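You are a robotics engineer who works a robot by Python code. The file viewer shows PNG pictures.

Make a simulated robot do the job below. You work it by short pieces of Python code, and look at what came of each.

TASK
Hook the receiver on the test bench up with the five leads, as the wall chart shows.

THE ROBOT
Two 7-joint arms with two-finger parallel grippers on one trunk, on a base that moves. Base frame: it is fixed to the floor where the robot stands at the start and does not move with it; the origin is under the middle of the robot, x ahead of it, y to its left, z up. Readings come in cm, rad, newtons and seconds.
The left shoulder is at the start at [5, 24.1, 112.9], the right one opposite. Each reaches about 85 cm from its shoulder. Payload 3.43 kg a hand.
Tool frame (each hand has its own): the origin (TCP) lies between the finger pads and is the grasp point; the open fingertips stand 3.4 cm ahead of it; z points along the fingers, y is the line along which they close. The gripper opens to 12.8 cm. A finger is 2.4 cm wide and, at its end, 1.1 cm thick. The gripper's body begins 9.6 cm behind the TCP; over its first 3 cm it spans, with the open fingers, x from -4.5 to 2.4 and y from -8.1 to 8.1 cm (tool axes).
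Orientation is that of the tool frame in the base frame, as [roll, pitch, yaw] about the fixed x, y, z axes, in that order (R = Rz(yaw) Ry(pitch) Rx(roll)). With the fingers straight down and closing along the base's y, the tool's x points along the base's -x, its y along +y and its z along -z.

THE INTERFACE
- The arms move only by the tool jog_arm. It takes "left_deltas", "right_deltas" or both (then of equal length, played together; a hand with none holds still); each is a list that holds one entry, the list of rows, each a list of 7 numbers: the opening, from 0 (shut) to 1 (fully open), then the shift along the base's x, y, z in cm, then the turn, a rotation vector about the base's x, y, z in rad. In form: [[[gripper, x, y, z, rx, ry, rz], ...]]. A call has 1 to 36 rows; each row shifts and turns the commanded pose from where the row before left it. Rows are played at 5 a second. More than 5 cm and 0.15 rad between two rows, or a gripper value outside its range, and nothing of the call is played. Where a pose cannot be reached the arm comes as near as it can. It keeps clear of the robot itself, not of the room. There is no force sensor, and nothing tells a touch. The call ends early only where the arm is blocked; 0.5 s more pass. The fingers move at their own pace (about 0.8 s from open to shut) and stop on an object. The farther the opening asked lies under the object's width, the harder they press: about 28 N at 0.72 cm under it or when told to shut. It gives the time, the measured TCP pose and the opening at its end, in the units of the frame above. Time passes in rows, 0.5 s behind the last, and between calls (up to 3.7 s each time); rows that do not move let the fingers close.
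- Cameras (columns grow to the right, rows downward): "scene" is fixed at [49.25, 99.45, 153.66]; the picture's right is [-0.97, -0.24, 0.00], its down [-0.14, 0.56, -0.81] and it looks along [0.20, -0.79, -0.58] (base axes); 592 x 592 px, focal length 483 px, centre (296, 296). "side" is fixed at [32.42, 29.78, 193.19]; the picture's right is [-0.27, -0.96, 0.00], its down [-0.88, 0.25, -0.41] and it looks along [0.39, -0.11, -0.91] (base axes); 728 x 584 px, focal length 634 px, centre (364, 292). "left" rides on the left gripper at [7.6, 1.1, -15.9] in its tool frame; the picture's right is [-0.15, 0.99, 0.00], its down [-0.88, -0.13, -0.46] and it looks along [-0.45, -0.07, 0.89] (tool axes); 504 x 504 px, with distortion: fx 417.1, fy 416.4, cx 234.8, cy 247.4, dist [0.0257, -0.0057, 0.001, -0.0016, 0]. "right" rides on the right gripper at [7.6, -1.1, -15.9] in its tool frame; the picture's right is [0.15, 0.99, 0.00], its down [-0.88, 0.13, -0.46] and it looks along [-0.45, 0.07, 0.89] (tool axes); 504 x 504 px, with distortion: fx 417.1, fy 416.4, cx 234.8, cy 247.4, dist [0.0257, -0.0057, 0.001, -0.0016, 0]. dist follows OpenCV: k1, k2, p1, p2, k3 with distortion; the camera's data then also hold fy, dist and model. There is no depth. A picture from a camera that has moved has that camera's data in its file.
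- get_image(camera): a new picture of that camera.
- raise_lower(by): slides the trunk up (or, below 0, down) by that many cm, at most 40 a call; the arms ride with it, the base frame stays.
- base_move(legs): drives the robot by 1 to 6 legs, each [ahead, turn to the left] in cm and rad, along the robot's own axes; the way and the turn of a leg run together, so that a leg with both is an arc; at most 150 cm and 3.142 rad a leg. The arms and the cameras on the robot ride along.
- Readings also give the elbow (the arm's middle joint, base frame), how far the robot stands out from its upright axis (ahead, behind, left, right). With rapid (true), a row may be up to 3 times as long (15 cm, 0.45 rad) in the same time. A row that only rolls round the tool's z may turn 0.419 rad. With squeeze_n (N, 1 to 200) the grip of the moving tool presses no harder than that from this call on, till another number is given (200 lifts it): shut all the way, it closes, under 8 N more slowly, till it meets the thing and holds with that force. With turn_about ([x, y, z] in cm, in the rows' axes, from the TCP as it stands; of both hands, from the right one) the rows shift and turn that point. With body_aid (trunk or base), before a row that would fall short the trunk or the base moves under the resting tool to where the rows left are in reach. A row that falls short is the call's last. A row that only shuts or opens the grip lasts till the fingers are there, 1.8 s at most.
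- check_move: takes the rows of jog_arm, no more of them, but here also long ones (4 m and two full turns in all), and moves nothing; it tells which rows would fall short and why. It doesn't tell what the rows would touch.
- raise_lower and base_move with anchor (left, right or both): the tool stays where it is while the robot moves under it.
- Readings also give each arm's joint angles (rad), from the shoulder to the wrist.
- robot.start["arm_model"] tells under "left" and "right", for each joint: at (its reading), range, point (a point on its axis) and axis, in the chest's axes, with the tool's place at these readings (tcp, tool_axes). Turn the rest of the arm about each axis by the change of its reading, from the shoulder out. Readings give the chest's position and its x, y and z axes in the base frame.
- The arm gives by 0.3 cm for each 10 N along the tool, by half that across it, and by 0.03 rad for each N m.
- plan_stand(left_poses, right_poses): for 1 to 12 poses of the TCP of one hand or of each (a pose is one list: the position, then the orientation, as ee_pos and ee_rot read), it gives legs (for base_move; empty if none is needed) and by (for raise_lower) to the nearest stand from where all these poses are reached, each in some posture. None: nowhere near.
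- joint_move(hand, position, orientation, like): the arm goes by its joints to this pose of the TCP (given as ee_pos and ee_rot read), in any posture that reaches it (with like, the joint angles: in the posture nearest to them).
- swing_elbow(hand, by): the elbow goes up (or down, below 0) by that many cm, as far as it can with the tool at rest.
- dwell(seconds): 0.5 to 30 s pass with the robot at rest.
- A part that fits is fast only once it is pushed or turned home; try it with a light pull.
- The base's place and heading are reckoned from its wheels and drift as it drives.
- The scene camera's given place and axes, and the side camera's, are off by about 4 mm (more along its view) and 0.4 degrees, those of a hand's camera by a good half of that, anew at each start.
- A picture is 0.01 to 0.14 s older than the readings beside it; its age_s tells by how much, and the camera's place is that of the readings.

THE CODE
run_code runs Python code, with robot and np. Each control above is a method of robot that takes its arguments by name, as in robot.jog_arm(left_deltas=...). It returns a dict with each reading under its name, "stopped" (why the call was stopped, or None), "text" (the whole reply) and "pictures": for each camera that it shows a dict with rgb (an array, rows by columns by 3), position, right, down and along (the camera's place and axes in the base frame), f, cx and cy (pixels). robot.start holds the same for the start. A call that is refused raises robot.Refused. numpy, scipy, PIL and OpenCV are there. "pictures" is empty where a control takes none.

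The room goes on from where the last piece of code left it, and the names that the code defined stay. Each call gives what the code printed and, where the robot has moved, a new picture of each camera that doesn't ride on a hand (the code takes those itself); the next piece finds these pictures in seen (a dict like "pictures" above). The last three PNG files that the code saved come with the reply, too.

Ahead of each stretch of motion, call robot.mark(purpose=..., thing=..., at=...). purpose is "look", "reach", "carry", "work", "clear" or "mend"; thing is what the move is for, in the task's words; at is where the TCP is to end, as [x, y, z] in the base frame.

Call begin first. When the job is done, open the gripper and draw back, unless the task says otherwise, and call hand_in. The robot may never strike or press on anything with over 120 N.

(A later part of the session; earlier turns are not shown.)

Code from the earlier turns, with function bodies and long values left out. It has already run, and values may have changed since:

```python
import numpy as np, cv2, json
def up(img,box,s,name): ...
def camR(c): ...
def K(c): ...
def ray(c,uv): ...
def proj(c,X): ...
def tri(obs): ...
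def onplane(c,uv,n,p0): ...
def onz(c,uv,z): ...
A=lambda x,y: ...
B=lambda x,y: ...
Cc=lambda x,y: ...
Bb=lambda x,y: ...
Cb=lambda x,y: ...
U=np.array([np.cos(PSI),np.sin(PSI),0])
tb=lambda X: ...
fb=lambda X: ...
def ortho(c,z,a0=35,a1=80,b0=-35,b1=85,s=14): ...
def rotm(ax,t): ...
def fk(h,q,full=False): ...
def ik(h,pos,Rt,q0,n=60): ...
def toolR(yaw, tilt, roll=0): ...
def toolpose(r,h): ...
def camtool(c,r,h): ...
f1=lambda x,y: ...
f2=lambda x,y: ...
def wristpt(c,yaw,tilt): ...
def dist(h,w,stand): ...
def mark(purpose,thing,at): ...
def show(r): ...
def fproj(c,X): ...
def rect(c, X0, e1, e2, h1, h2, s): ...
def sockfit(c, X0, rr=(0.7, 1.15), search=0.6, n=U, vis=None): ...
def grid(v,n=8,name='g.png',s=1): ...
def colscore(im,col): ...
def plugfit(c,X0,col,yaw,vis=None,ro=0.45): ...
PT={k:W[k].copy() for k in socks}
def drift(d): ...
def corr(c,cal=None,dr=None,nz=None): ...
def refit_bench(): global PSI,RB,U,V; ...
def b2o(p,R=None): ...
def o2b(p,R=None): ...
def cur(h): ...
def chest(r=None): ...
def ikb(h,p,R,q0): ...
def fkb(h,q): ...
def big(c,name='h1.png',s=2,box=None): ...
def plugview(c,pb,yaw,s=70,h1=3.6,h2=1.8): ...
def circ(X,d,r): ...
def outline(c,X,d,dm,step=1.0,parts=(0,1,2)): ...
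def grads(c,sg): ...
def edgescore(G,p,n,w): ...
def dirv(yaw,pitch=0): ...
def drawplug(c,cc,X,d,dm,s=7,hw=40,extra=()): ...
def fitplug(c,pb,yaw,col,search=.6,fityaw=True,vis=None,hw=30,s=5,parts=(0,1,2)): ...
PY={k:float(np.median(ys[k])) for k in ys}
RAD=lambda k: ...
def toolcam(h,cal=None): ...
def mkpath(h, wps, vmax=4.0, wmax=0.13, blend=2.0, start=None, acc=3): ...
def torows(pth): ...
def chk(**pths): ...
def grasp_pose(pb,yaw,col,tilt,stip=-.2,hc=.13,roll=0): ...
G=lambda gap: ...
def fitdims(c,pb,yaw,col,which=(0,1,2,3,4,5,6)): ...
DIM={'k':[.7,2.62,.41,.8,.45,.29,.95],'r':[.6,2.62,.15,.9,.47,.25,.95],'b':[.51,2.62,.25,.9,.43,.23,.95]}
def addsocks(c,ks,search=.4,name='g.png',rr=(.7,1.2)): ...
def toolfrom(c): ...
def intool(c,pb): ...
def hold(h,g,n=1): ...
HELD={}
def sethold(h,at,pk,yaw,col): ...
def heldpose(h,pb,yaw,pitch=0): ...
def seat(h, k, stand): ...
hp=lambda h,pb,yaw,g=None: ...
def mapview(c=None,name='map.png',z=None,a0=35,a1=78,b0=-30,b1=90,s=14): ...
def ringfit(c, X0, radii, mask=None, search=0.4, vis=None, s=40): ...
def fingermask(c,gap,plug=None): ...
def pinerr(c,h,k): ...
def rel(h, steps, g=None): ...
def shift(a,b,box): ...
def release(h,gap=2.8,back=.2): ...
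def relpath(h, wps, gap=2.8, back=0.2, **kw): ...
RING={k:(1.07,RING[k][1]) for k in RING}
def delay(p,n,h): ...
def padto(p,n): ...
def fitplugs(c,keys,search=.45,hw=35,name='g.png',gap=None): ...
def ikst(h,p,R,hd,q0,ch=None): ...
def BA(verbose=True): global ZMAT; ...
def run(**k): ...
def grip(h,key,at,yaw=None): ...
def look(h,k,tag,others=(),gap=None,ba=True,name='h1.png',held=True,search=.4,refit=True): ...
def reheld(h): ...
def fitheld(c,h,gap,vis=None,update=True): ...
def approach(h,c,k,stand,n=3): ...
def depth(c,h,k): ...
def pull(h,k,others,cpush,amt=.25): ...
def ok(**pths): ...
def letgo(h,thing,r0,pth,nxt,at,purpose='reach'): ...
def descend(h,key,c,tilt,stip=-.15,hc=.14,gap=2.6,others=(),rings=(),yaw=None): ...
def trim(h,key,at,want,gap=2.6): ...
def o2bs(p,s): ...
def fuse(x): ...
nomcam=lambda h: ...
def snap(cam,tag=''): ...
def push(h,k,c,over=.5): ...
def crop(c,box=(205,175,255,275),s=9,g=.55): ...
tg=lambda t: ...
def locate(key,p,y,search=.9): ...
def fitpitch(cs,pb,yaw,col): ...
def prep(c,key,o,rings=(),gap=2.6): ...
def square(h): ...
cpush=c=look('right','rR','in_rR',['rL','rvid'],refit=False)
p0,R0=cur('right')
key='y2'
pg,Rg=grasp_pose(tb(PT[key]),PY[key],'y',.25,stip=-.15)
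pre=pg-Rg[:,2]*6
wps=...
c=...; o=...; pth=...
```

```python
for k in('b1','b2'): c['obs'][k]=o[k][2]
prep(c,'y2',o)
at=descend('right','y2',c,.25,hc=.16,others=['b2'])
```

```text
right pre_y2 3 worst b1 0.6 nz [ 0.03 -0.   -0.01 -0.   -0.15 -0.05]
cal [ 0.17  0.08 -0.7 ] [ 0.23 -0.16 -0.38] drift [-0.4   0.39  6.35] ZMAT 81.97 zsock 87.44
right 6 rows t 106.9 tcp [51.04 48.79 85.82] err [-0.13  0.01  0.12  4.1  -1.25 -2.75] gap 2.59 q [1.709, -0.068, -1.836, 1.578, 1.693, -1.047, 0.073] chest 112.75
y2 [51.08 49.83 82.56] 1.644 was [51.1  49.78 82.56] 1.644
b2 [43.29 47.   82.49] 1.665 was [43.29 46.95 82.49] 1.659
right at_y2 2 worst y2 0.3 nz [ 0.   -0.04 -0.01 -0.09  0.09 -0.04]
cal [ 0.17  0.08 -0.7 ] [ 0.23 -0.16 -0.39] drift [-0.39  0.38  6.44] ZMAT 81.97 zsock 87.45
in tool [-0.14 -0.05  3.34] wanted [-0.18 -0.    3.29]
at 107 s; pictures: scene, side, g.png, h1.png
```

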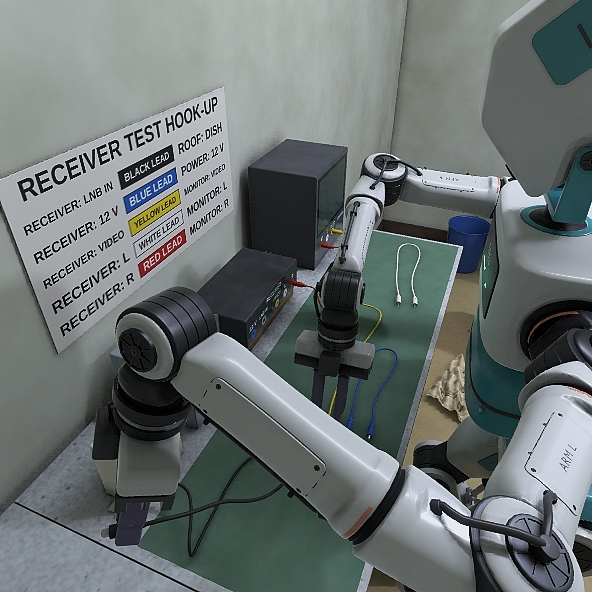

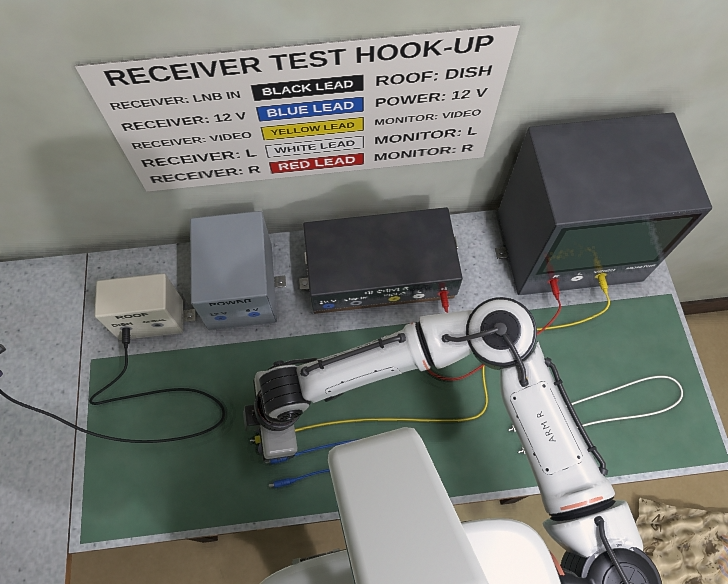

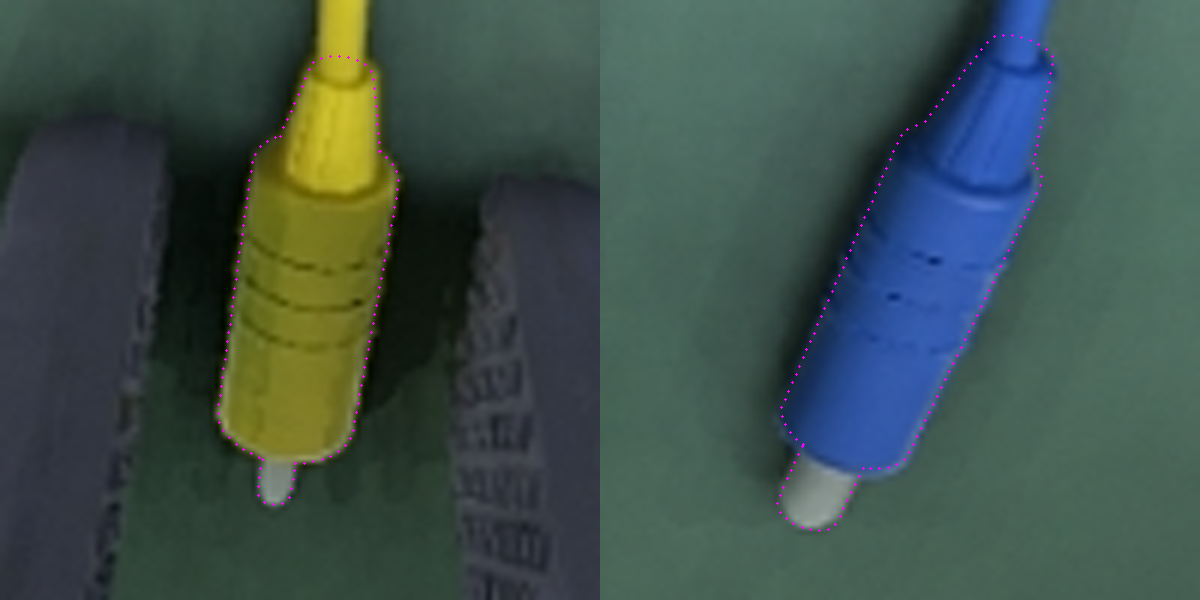

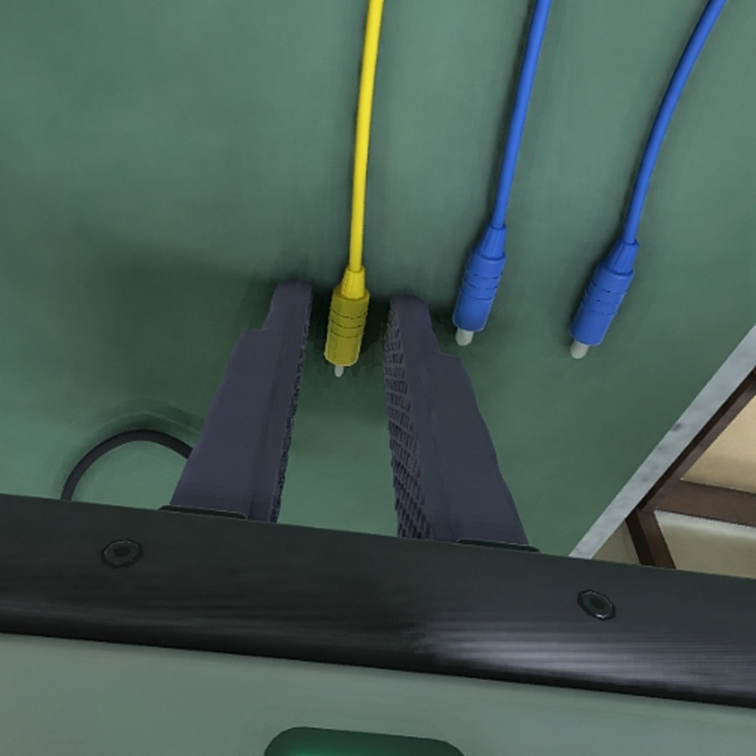

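```python
grip('right','y2',at);square('right')
def mk2(h,wps,**kw):
    # start from the fused pose of the last picture, end with a row at rest
    p=mkpath(h,wps,start=toolfrom(HELD[h]['at']),**kw);return padto(p,len(p[1])+1)
pth=mk2('right',[hp('right',[52.5,49,86],1.55),hp('right',[61,43,90],.95),hp('right',[66,31,90],.25),hp('right',[67,25,88.2],0),hp('right',seat('right','rvid',1.2),0)],vmax=3.0,blend=2.5)
if ok(right=pth):
    mark('carry','yellow lead',b2o(pth[1][-1][0]))
    run(right=pth)
    mapview(snap('side'),b0=-30,b1=95,a0=35,s=13)
    c=look('right','rvid','pre_rvid',['rvid','rL','rlnb'])
else: chk(right=pth)
```

```text
right 1 rows t 107.7 tcp [51.07 48.79 85.83] err None gap 1.07 q [1.707, -0.068, -1.834, 1.574, 1.696, -1.049, 0.061] chest 112.75
held [-0.14  0.    3.34] [-0.97  0.    0.25] tilt 0.253
held shift [ 0.    0.   -0.01] pc [-0.14  0.    3.34] d [-0.97 -0.01  0.25]
right 18 rows t 111.6 tcp [68.16 23.93 90.67] err [ 0.11 -0.09  0.02 -8.3  -2.71  8.11] gap 1.06 q [1.967, 0.45, -2.058, 1.745, 1.621, -1.162, 1.342] chest 112.84
held shift [-0.01  0.01  0.01] pc [-0.13  0.    3.34] d [-0.97  0.    0.25]
rvid ring off [-0.09  0.07] [223.88 264.64]
rL ring off [-0.09  0.08] [142.89 253.68]
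rlnb ring off [-0.13  0.06] [345.55 281.42]
right pre_rvid 3 worst rvid 0.5 nz [-0.02  0.09 -0.02  0.58  0.03 -0.05]
cal [ 0.17  0.08 -0.71] [ 0.23 -0.16 -0.4 ] drift [-0.39  0.4   6.47] ZMAT 81.98 zsock 87.45
pin tip minus socket [-1.2  -0.05  0.  ] axis yaw,pitch [0.01 0.  ]
at 112 s; pictures: scene, side, map.png, g.png, h1.png
```

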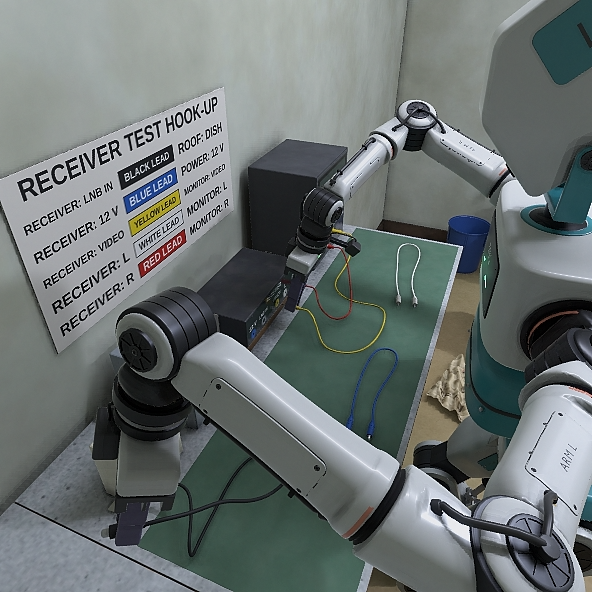

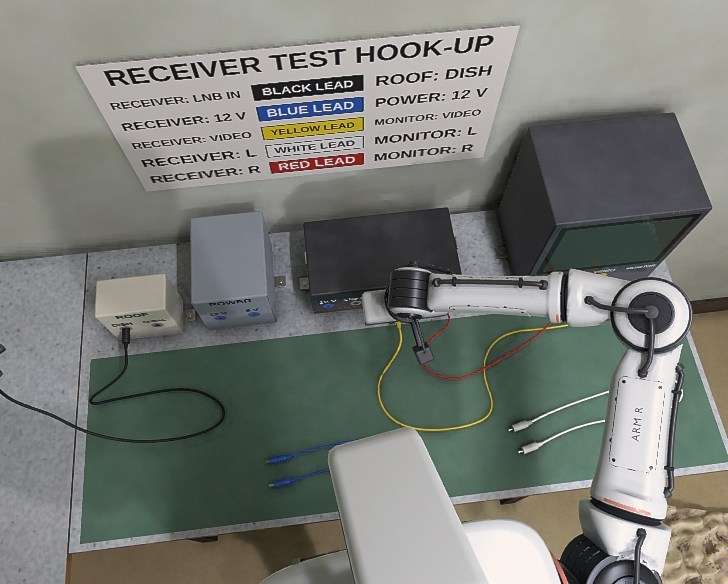

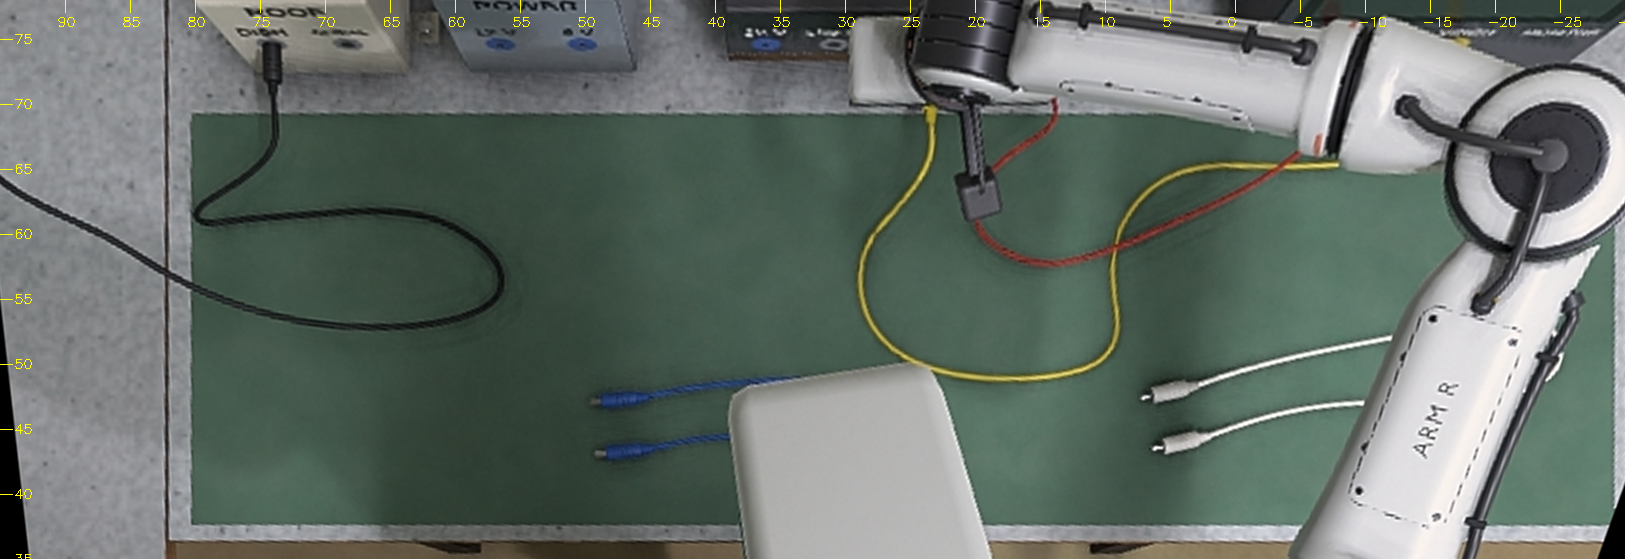

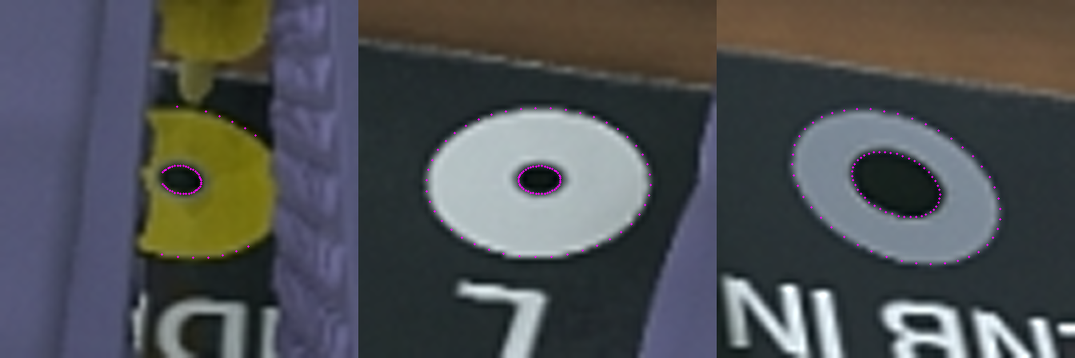

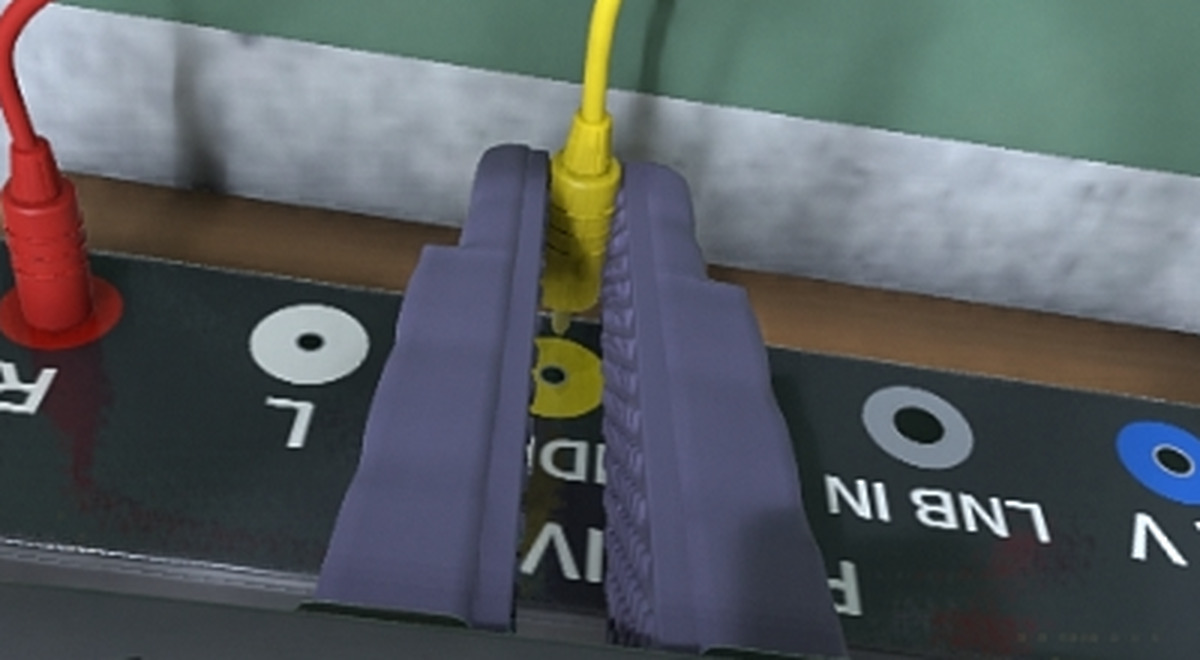

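```python
def plugin(h,k,c,rings,thing,over=.7,amt=.22):
    dm=DIM[HELD[h]['col']];mark('work',thing,b2o(heldpose(h,seat(h,k,-dm[3]),0)[0]))
    push(h,k,c,over=over);cp=look(h,k,'in_'+k,rings,refit=False);d=depth(cp,h,k);print('depth',round(d,2));v=[crop(c),crop(cp)]
    if d>dm[3]-.06:
        cq=pull(h,k,rings,cp,amt=amt);v.append(crop(cq));print('tilts',[round(float(np.arcsin(toolfrom(x)[1][0,2])),4) for x in(c,cp,cq)])
    else: print('NOT HOME')
    grid(v,len(v),'g.png',.8);return cp
cpush=plugin('right','rvid',c,['rL','rlnb'],'yellow lead')
```

```text
right 10 rows t 113.7 tcp [70.26 24.03 90.66] err None gap 1.06 q [1.944, 0.426, -2.058, 1.634, 1.669, -1.159, 1.248] chest 112.96
rL ring off [-0.04  0.07] [142.29 224.01]
rlnb ring off [-0.11  0.06] [356.74 253.67]
right in_rvid 2 worst rlnb 0.4 nz [-0.04  0.06  0.01  0.34  0.04 -0.04]
cal [ 0.17  0.08 -0.71] [ 0.23 -0.16 -0.41] drift [-0.39  0.4   6.49] ZMAT 81.98 zsock 87.45
pin tip minus socket [0.88 0.   0.05] axis yaw,pitch [ 0.01 -0.01]
depth 0.94
depth pressed 0.94 of 0.9 back 0.88
right 3 rows t 114.5 tcp [70.2  24.03 90.61] err None gap 1.06 q [1.951, 0.433, -2.061, 1.663, 1.641, -1.148, 1.279] chest 112.92
held shift [-0.04  0.02  0.02] pc [-0.1   0.01  3.31] d [-0.97  0.01  0.25]
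rL ring off [0.01 0.09] [142.21 224.31]
rlnb ring off [-0.07  0.1 ] [356.78 253.48]
right pull_rvid 2 worst rlnb 0.4 nz [-0.07  0.02  0.   -0.03  0.13  0.25]
cal [ 0.17  0.08 -0.71] [ 0.23 -0.16 -0.42] drift [-0.4   0.41  6.54] ZMAT 81.98 zsock 87.46
pin tip minus socket [ 0.89 -0.    0.04] axis yaw,pitch [0.01 0.  ]
depth pulled 0.92 px [array([-0.08,  0.3 ]), array([ 0.04, -0.19])]
tilts [0.2555, 0.2394, 0.2566]
at 115 s; pictures: scene, side, h1.png, g.png
```

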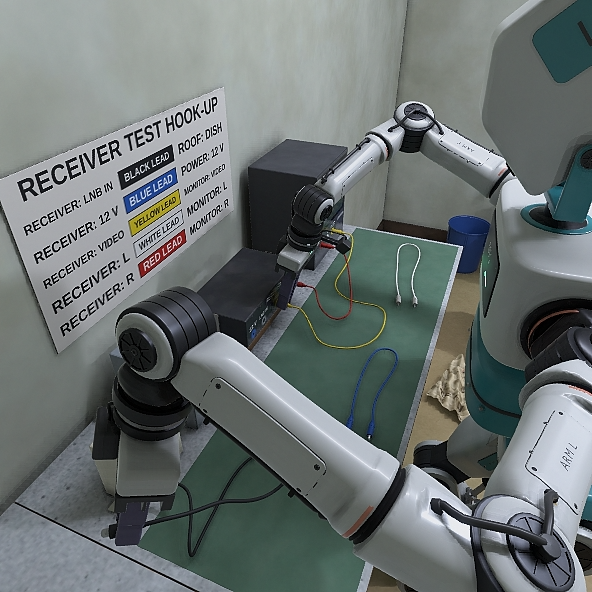

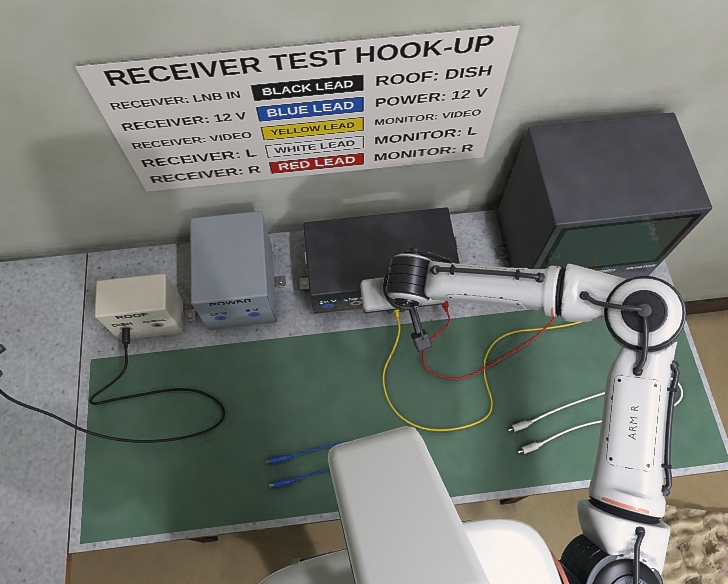

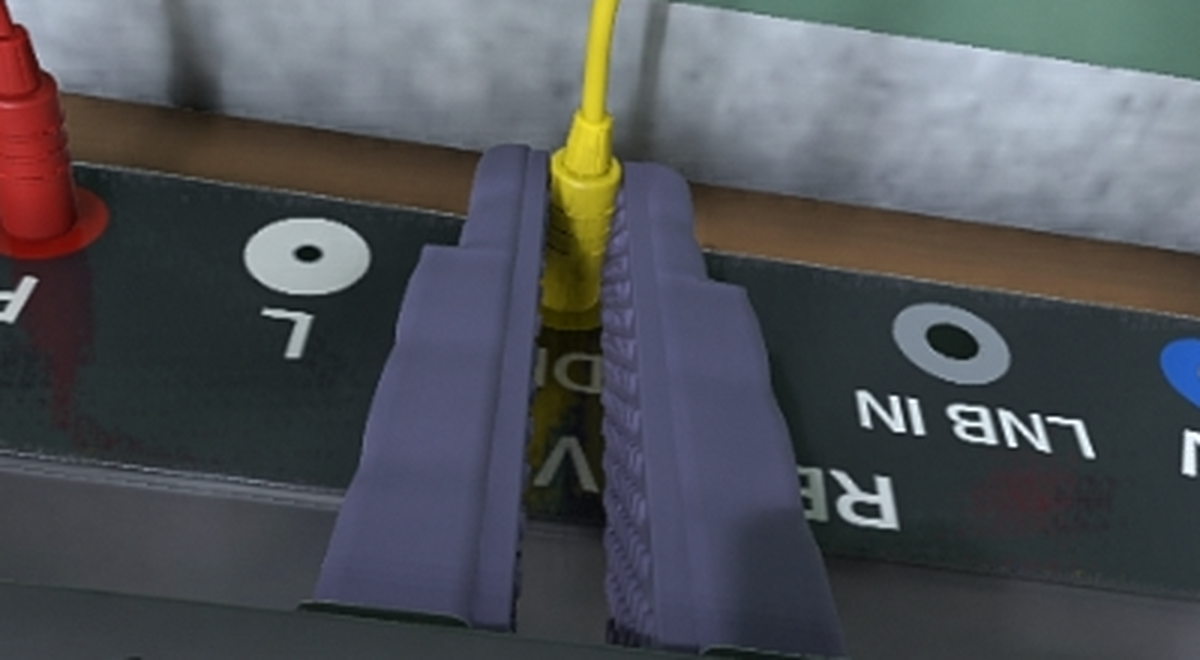

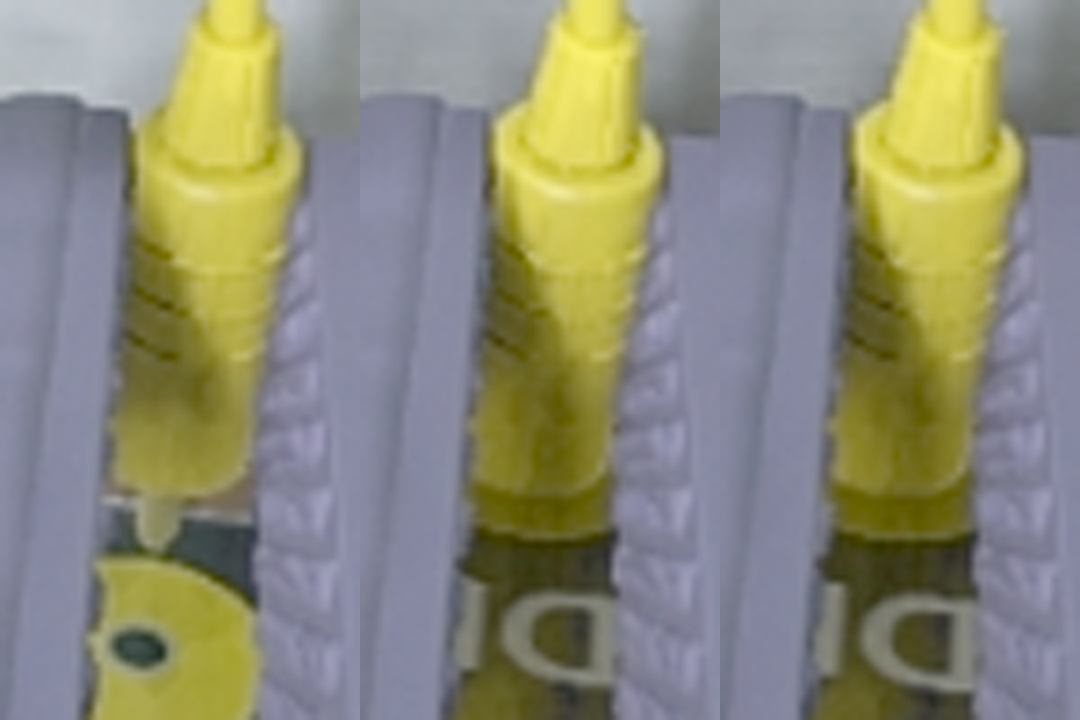

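```python
for k in('w1','w2'): print(k,tb(PT[k]),PY[k]);locate(k+'b',tb(PT[k]),PY[k])
p0,R0=cur('right')
for key,t in(('w2',.25),('w1',.3)):
    pg,Rg=grasp_pose(tb(PT[key]),PY[key],'w',t,stip=-.15);pre=pg-Rg[:,2]*6
    wps=[(p0-R0[:,2]*5,None,None),(np.array([59,14,97.]),toolR(.7,.27),None),(pre+[2,0,3],toolR(1.65,t),None),(pre,Rg,None)]
    r0,pth=relpath('right',wps+[(pg,Rg,None)],gap=2.6,blend=3);print(key,len(pth[1]));chk(right=pth)
    print(ikb('right',pg,Rg,[1,1.3,-1,2.2,1.6,-1.4,-.9])[:2])
```

```text
w1 [47.86  5.12 82.59] 1.790857360183289
w1b [47.89  5.07 82.58] 1.7954853017486416
w2 [43.96  4.24 82.59] 1.785321949780627
w2b [43.97  4.23 82.58] 1.7927282399446105
w2 19
every row is in reach
(array([ 0.4 ,  1.77, -0.68,  2.46,  1.69, -1.11, -0.97]), np.float64(2.2748467065386707e-14))
w1 19
every row is in reach
(array([ 0.47,  1.58, -0.66,  2.31,  1.71, -1.26, -1.01]), np.float64(7.944109290391274e-15))
at 115 s; pictures: scene, side, g.png
```

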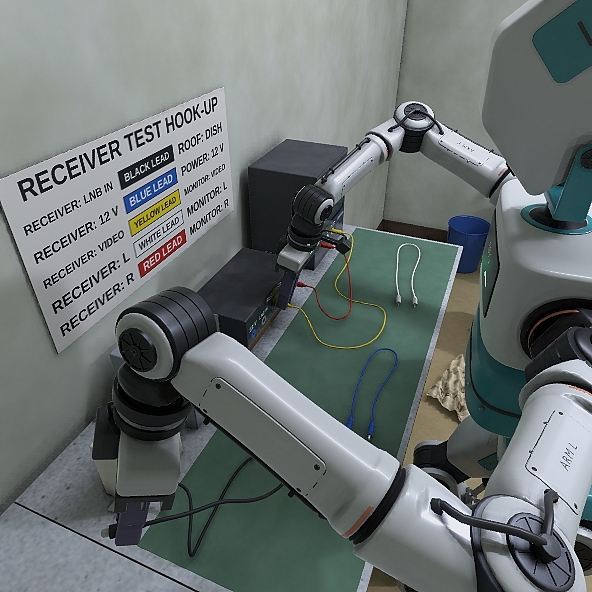

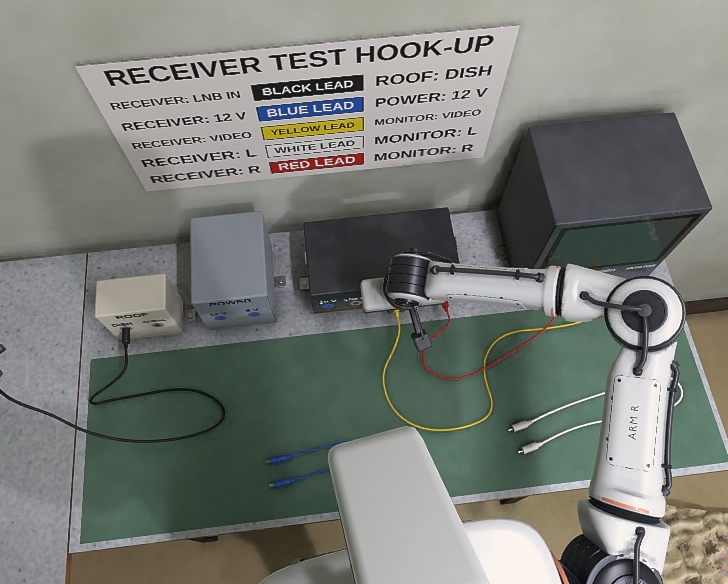

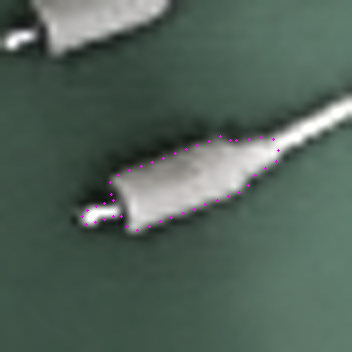

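```python
r0,pth=relpath('right',wps,gap=2.6,blend=3)
letgo('right','yellow lead',r0,pth,'white lead',pg)
c=snap('right','pre_w1');big(c,'h1.png',1.5);o=fitplugs(c,['w1','w2'],search=.45)
```

```text
right 17 rows t 119.4 tcp [48.51  2.25 91.59] err [ 0.01 -0.01  0.15 -3.26  0.83  2.4 ] gap 2.55 q [2.051, 1.623, -1.995, 2.29, 1.841, -1.475, -1.025] chest 112.93
w1 [47.91  5.22 82.59] 1.79 was [47.86  5.12 82.59] 1.791
w2 [44.01  4.34 82.59] 1.791 was [43.96  4.24 82.59] 1.785
at 119 s; pictures: scene, side, g0.png, h1.png, g.png
```

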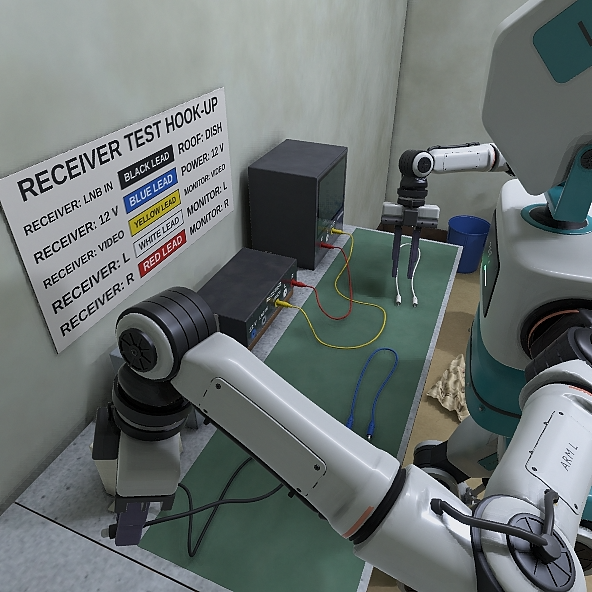

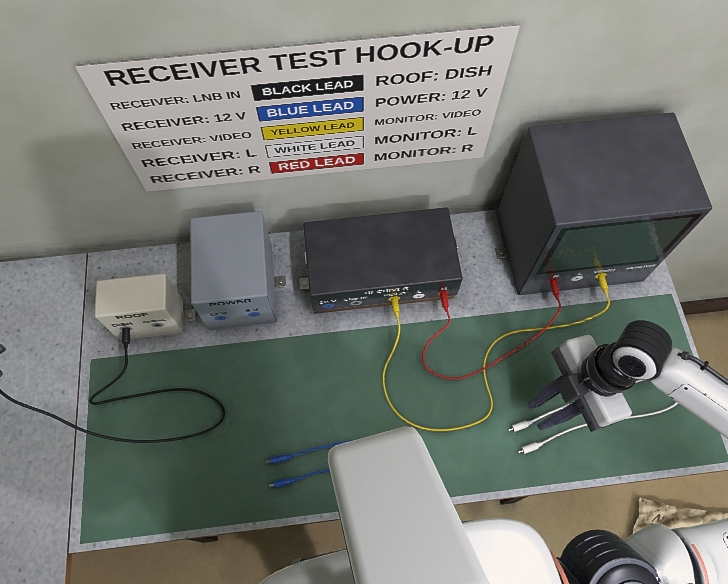

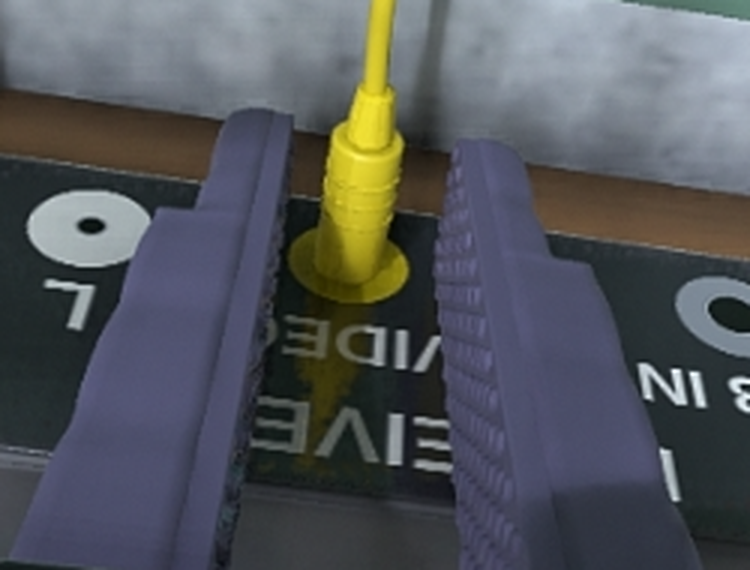

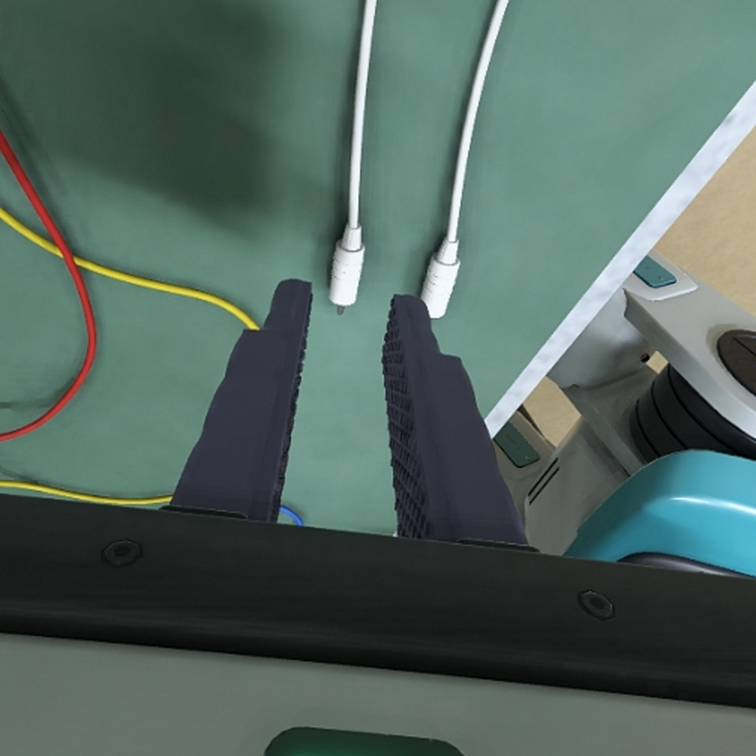

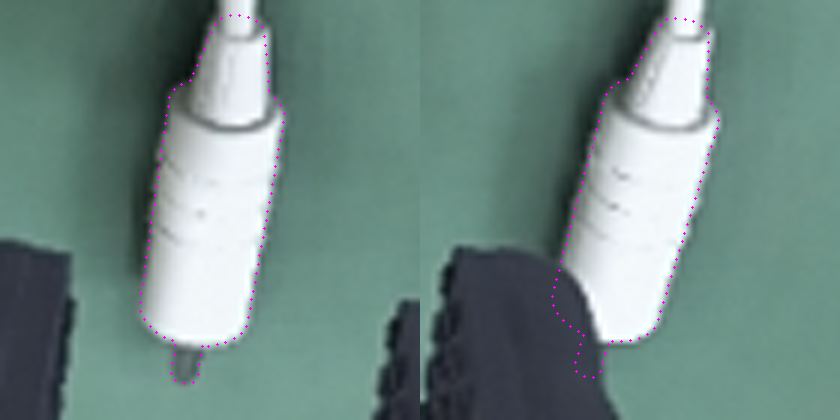

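```python
prep(c,'w1',o)
at=descend('right','w1',c,.3,hc=.14)
```

```text
right pre_w1 1 worst w1 0.3 nz [-0.04 -0.04 -0.02 -0.23  0.19  0.07]
cal [ 0.17  0.08 -0.71] [ 0.23 -0.16 -0.42] drift [-0.41  0.4   6.45] ZMAT 81.99 zsock 87.46
right 6 rows t 121.1 tcp [47.94  4.16 85.84] err [-0.17  0.15  0.11 -3.36 -3.29  1.61] gap 2.55 q [1.906, 1.573, -2.087, 2.32, 1.691, -1.265, -0.99] chest 112.93
w1 [47.86  5.15 82.6 ] 1.79 was [47.86  5.14 82.6 ] 1.79
right at_w1 1 worst w1 0.0 nz [ 0.   -0.01 -0.   -0.02 -0.   -0.  ]
cal [ 0.17  0.08 -0.71] [ 0.23 -0.16 -0.42] drift [-0.41  0.4   6.48] ZMAT 81.99 zsock 87.46
in tool [-0.07 -0.01  3.35] wanted [-0.18  0.    3.34]
at 121 s; pictures: scene, side, g.png, h1.png
```

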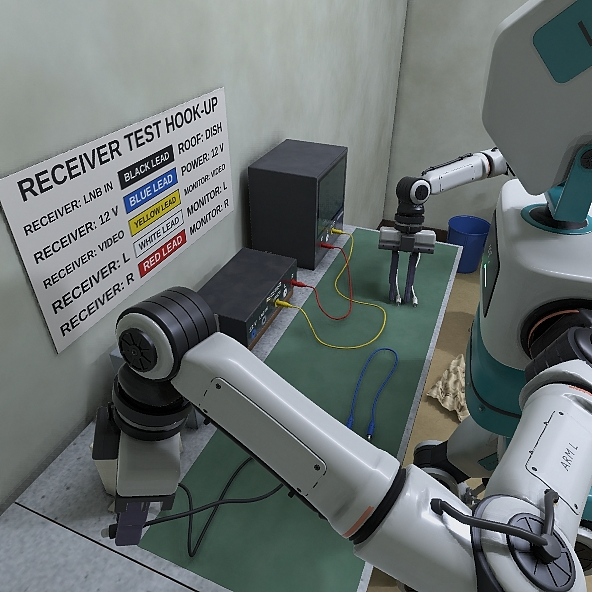

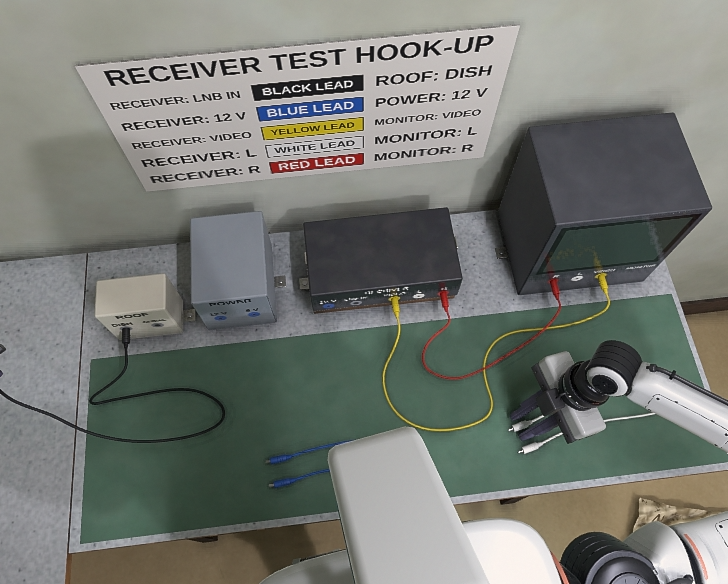

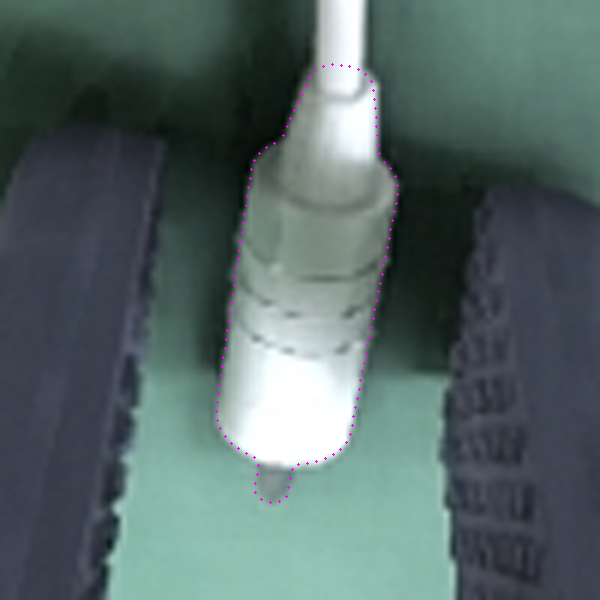

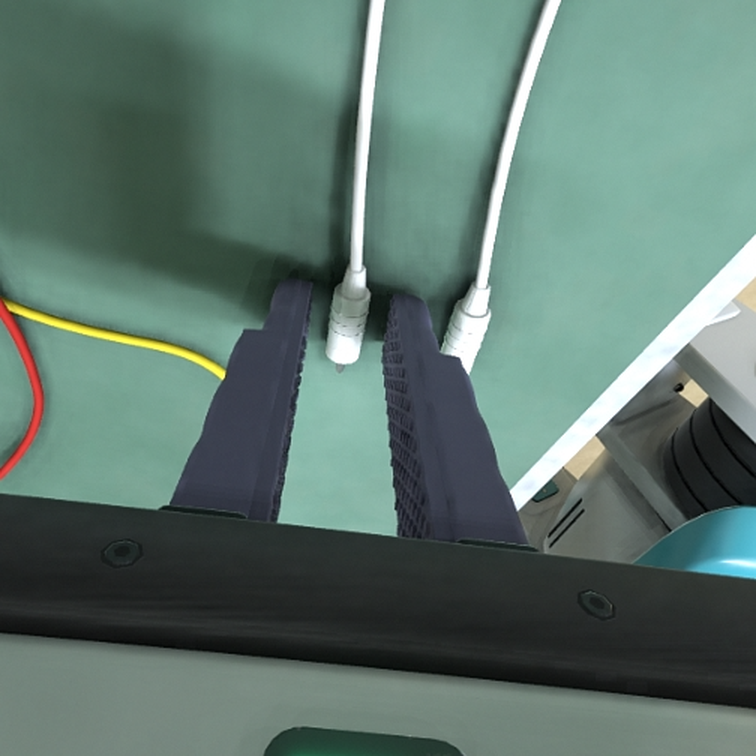

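```python
grip('right','w1',at);square('right')
pth=mk2('right',[hp('right',[49,4.5,86.5],1.72),hp('right',[58,-1,93],.95),hp('right',[65.5,-9,93.5],.1),hp('right',[68.2,-10.05,89.5],0),hp('right',seat('right','mL',1.1),0)],vmax=3.0,blend=2.0)
if ok(right=pth):
    mark('carry','white lead',b2o(pth[1][-1][0]))
    run(right=pth)
    mapview(snap('side'),b0=-30,b1=95,a0=35,s=13)
    c=look('right','mL','pre_mL',['mL'],ba=False)
else: chk(right=pth)
```

```text
right 1 rows t 121.8 tcp [47.94  4.16 85.84] err None gap 1.05 q [1.906, 1.573, -2.087, 2.32, 1.691, -1.265, -0.99] chest 112.93
held [-0.07  0.    3.35] [-0.96  0.    0.29] tilt 0.295
held shift [-0.01  0.   -0.  ] pc [-0.06  0.    3.35] d [-0.96 -0.    0.29]
right 20 rows t 126.3 tcp [68.19 -9.97 90.3 ] err [ 0.11 -0.06 -0.35 -2.48 -0.82 -1.14] gap 1.05 q [1.876, 1.386, -1.923, 1.789, 1.466, -1.25, 0.524] chest 113.21
held shift [0.01 0.01 0.02] pc [-0.07  0.    3.35] d [-0.96  0.01  0.29]
mL ring off [-0.09  0.04] [223.82 263.22]
pin tip minus socket [-1.02 -0.1  -0.27] axis yaw,pitch [-0.  0.]
at 126 s; pictures: scene, side, map.png, g.png, h1.png
```

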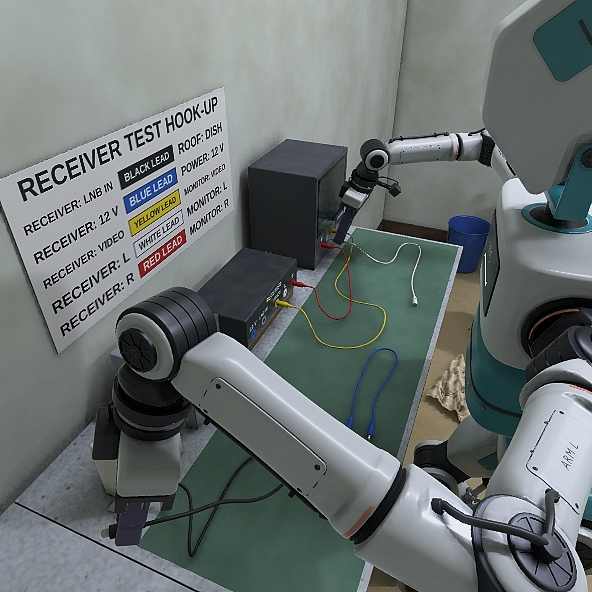

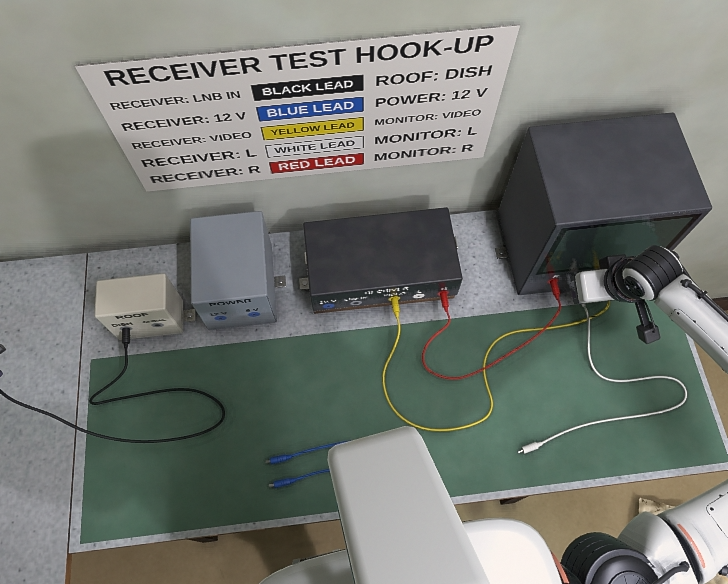

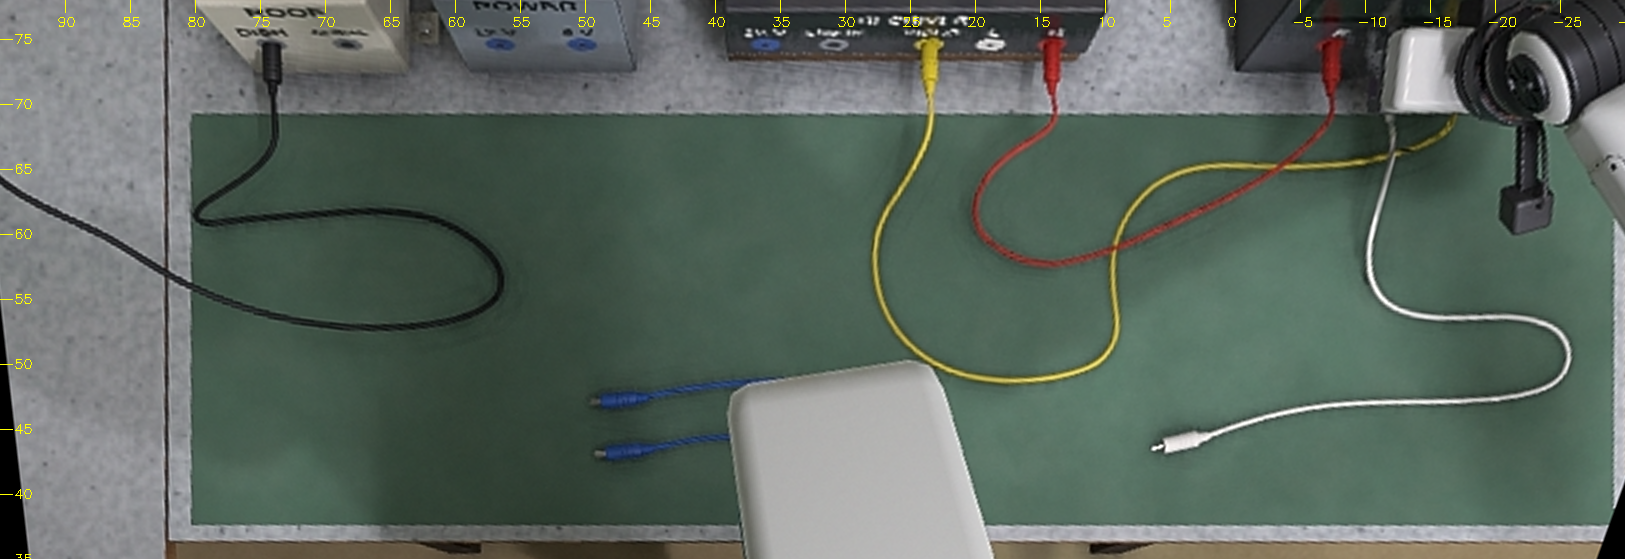

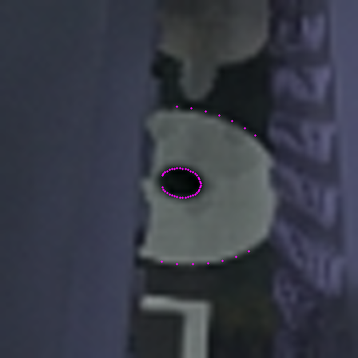

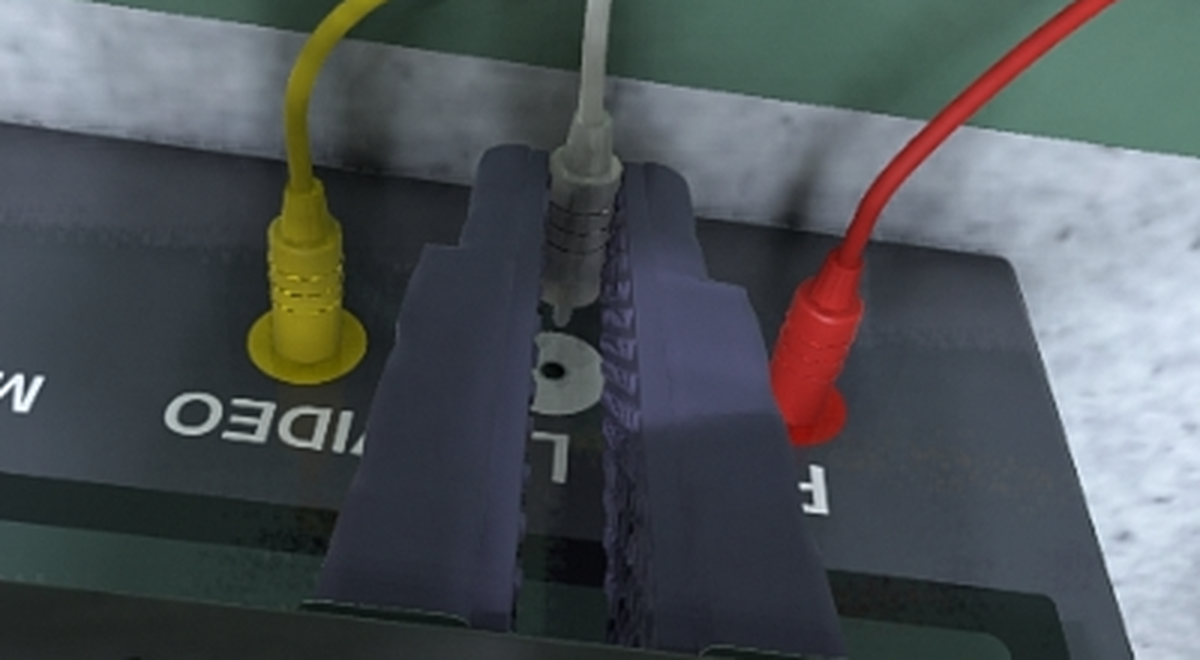

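```python
SEATED={'dish':'k','mV':'y','mR':'r','rR':'r','rvid':'y'}
_fm=fingermask
def fingermask(c,gap,plug=None):
    m=_fm(c,gap,plug);cc=corr(c,nz=c.get('nz'))
    for k,col in SEATED.items():
        X=PT[k]-U*1.31
        if (X-cc['position'])@cc['along']<8 or np.abs(fproj(cc,X)-252).max()>300: continue
        dm=list(DIM[col]);dm[0]+=.14;p,n,w=outline(cc,X,U,dm,parts=(0,));cv2.fillConvexPoly(m,cv2.convexHull(np.round(p*8).astype(np.int32)),0,8,3)
    return m
m=fingermask(c,1.05,HELD['right']);vis=[]
c['obs']['mV'],x=ringfit(c,PT['mV'],RING['mV'],m,vis=vis,search=.24);print(x);grid(vis,1,'g.png')
BA(1);reheld('right');c['pe']=pinerr(c,'right','mL');print(HELD['right']['pc'])
```

```text
[-0.08  0.05]
right pre_mL 2 worst mV 0.3 nz [-0.01  0.08 -0.02  0.25  0.04  0.05]
cal [ 0.17  0.08 -0.71] [ 0.23 -0.16 -0.42] drift [-0.41  0.4   6.48] ZMAT 82.0 zsock 87.46
pin tip minus socket [-1.05 -0.02 -0.29] axis yaw,pitch [-0.  0.]
[-0.06 -0.    3.35]
at 126 s; pictures: g.png
```

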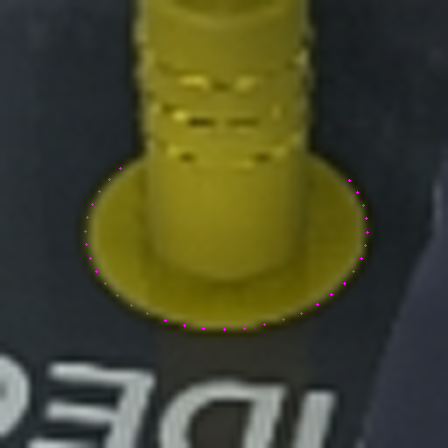

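```python
def push(h,k,c,over=.5):
    e=c['pe'];dm=DIM[HELD[h]['col']];tot=-e[0]+dm[3]+over;first=min(.3*-e[0],.4);n=int(np.ceil((tot-first)/.3))
    steps=[(first,-e[1],-e[2]+.01)]+[((tot-first)/n,0,0)]*n+[(0,0,0)]
    run(**{h:rel(h,steps)});HELD[h]['cmd']=e[0]+tot
cpush=plugin('right','mL',c,['mV'],'white lead',amt=.25)
```

```text
right 10 rows t 128.3 tcp [70.05 -9.92 90.76] err None gap 1.05 q [1.97, 1.293, -2.037, 1.679, 1.541, -1.237, 0.485] chest 112.76
mV ring off [-0.03 -0.02] [142.85 223.16]
right in_mL 1 worst mV 0.1 nz [ 0.02  0.02  0.01  0.03 -0.04  0.06]
cal [ 0.17  0.08 -0.71] [ 0.23 -0.16 -0.42] drift [-0.41  0.4   6.53] ZMAT 82.0 zsock 87.46
pin tip minus socket [ 0.79 -0.01  0.1 ] axis yaw,pitch [-0.   -0.02]
depth 0.9
depth pressed 0.9 of 0.9 back 0.95
right 3 rows t 129.0 tcp [70.18 -9.95 90.59] err None gap 1.05 q [1.972, 1.319, -2.032, 1.712, 1.517, -1.225, 0.497] chest 112.7
held shift [-0.    0.    0.01] pc [-0.06 -0.    3.35] d [-0.96  0.    0.29]
mV ring off [0.   0.07] [142.84 223.01]
right pull_mL 1 worst mV 0.2 nz [-0.03  0.01 -0.03  0.1   0.09 -0.07]
cal [ 0.17  0.08 -0.72] [ 0.23 -0.16 -0.42] drift [-0.41  0.4   6.47] ZMAT 82.0 zsock 87.46
pin tip minus socket [ 0.87 -0.03  0.03] axis yaw,pitch [ 0. -0.]
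depth pulled 0.89 px [array([-0.01, -0.15])]
tilts [0.2959, 0.2741, 0.2949]
at 129 s; pictures: scene, side, h1.png, g.png
```

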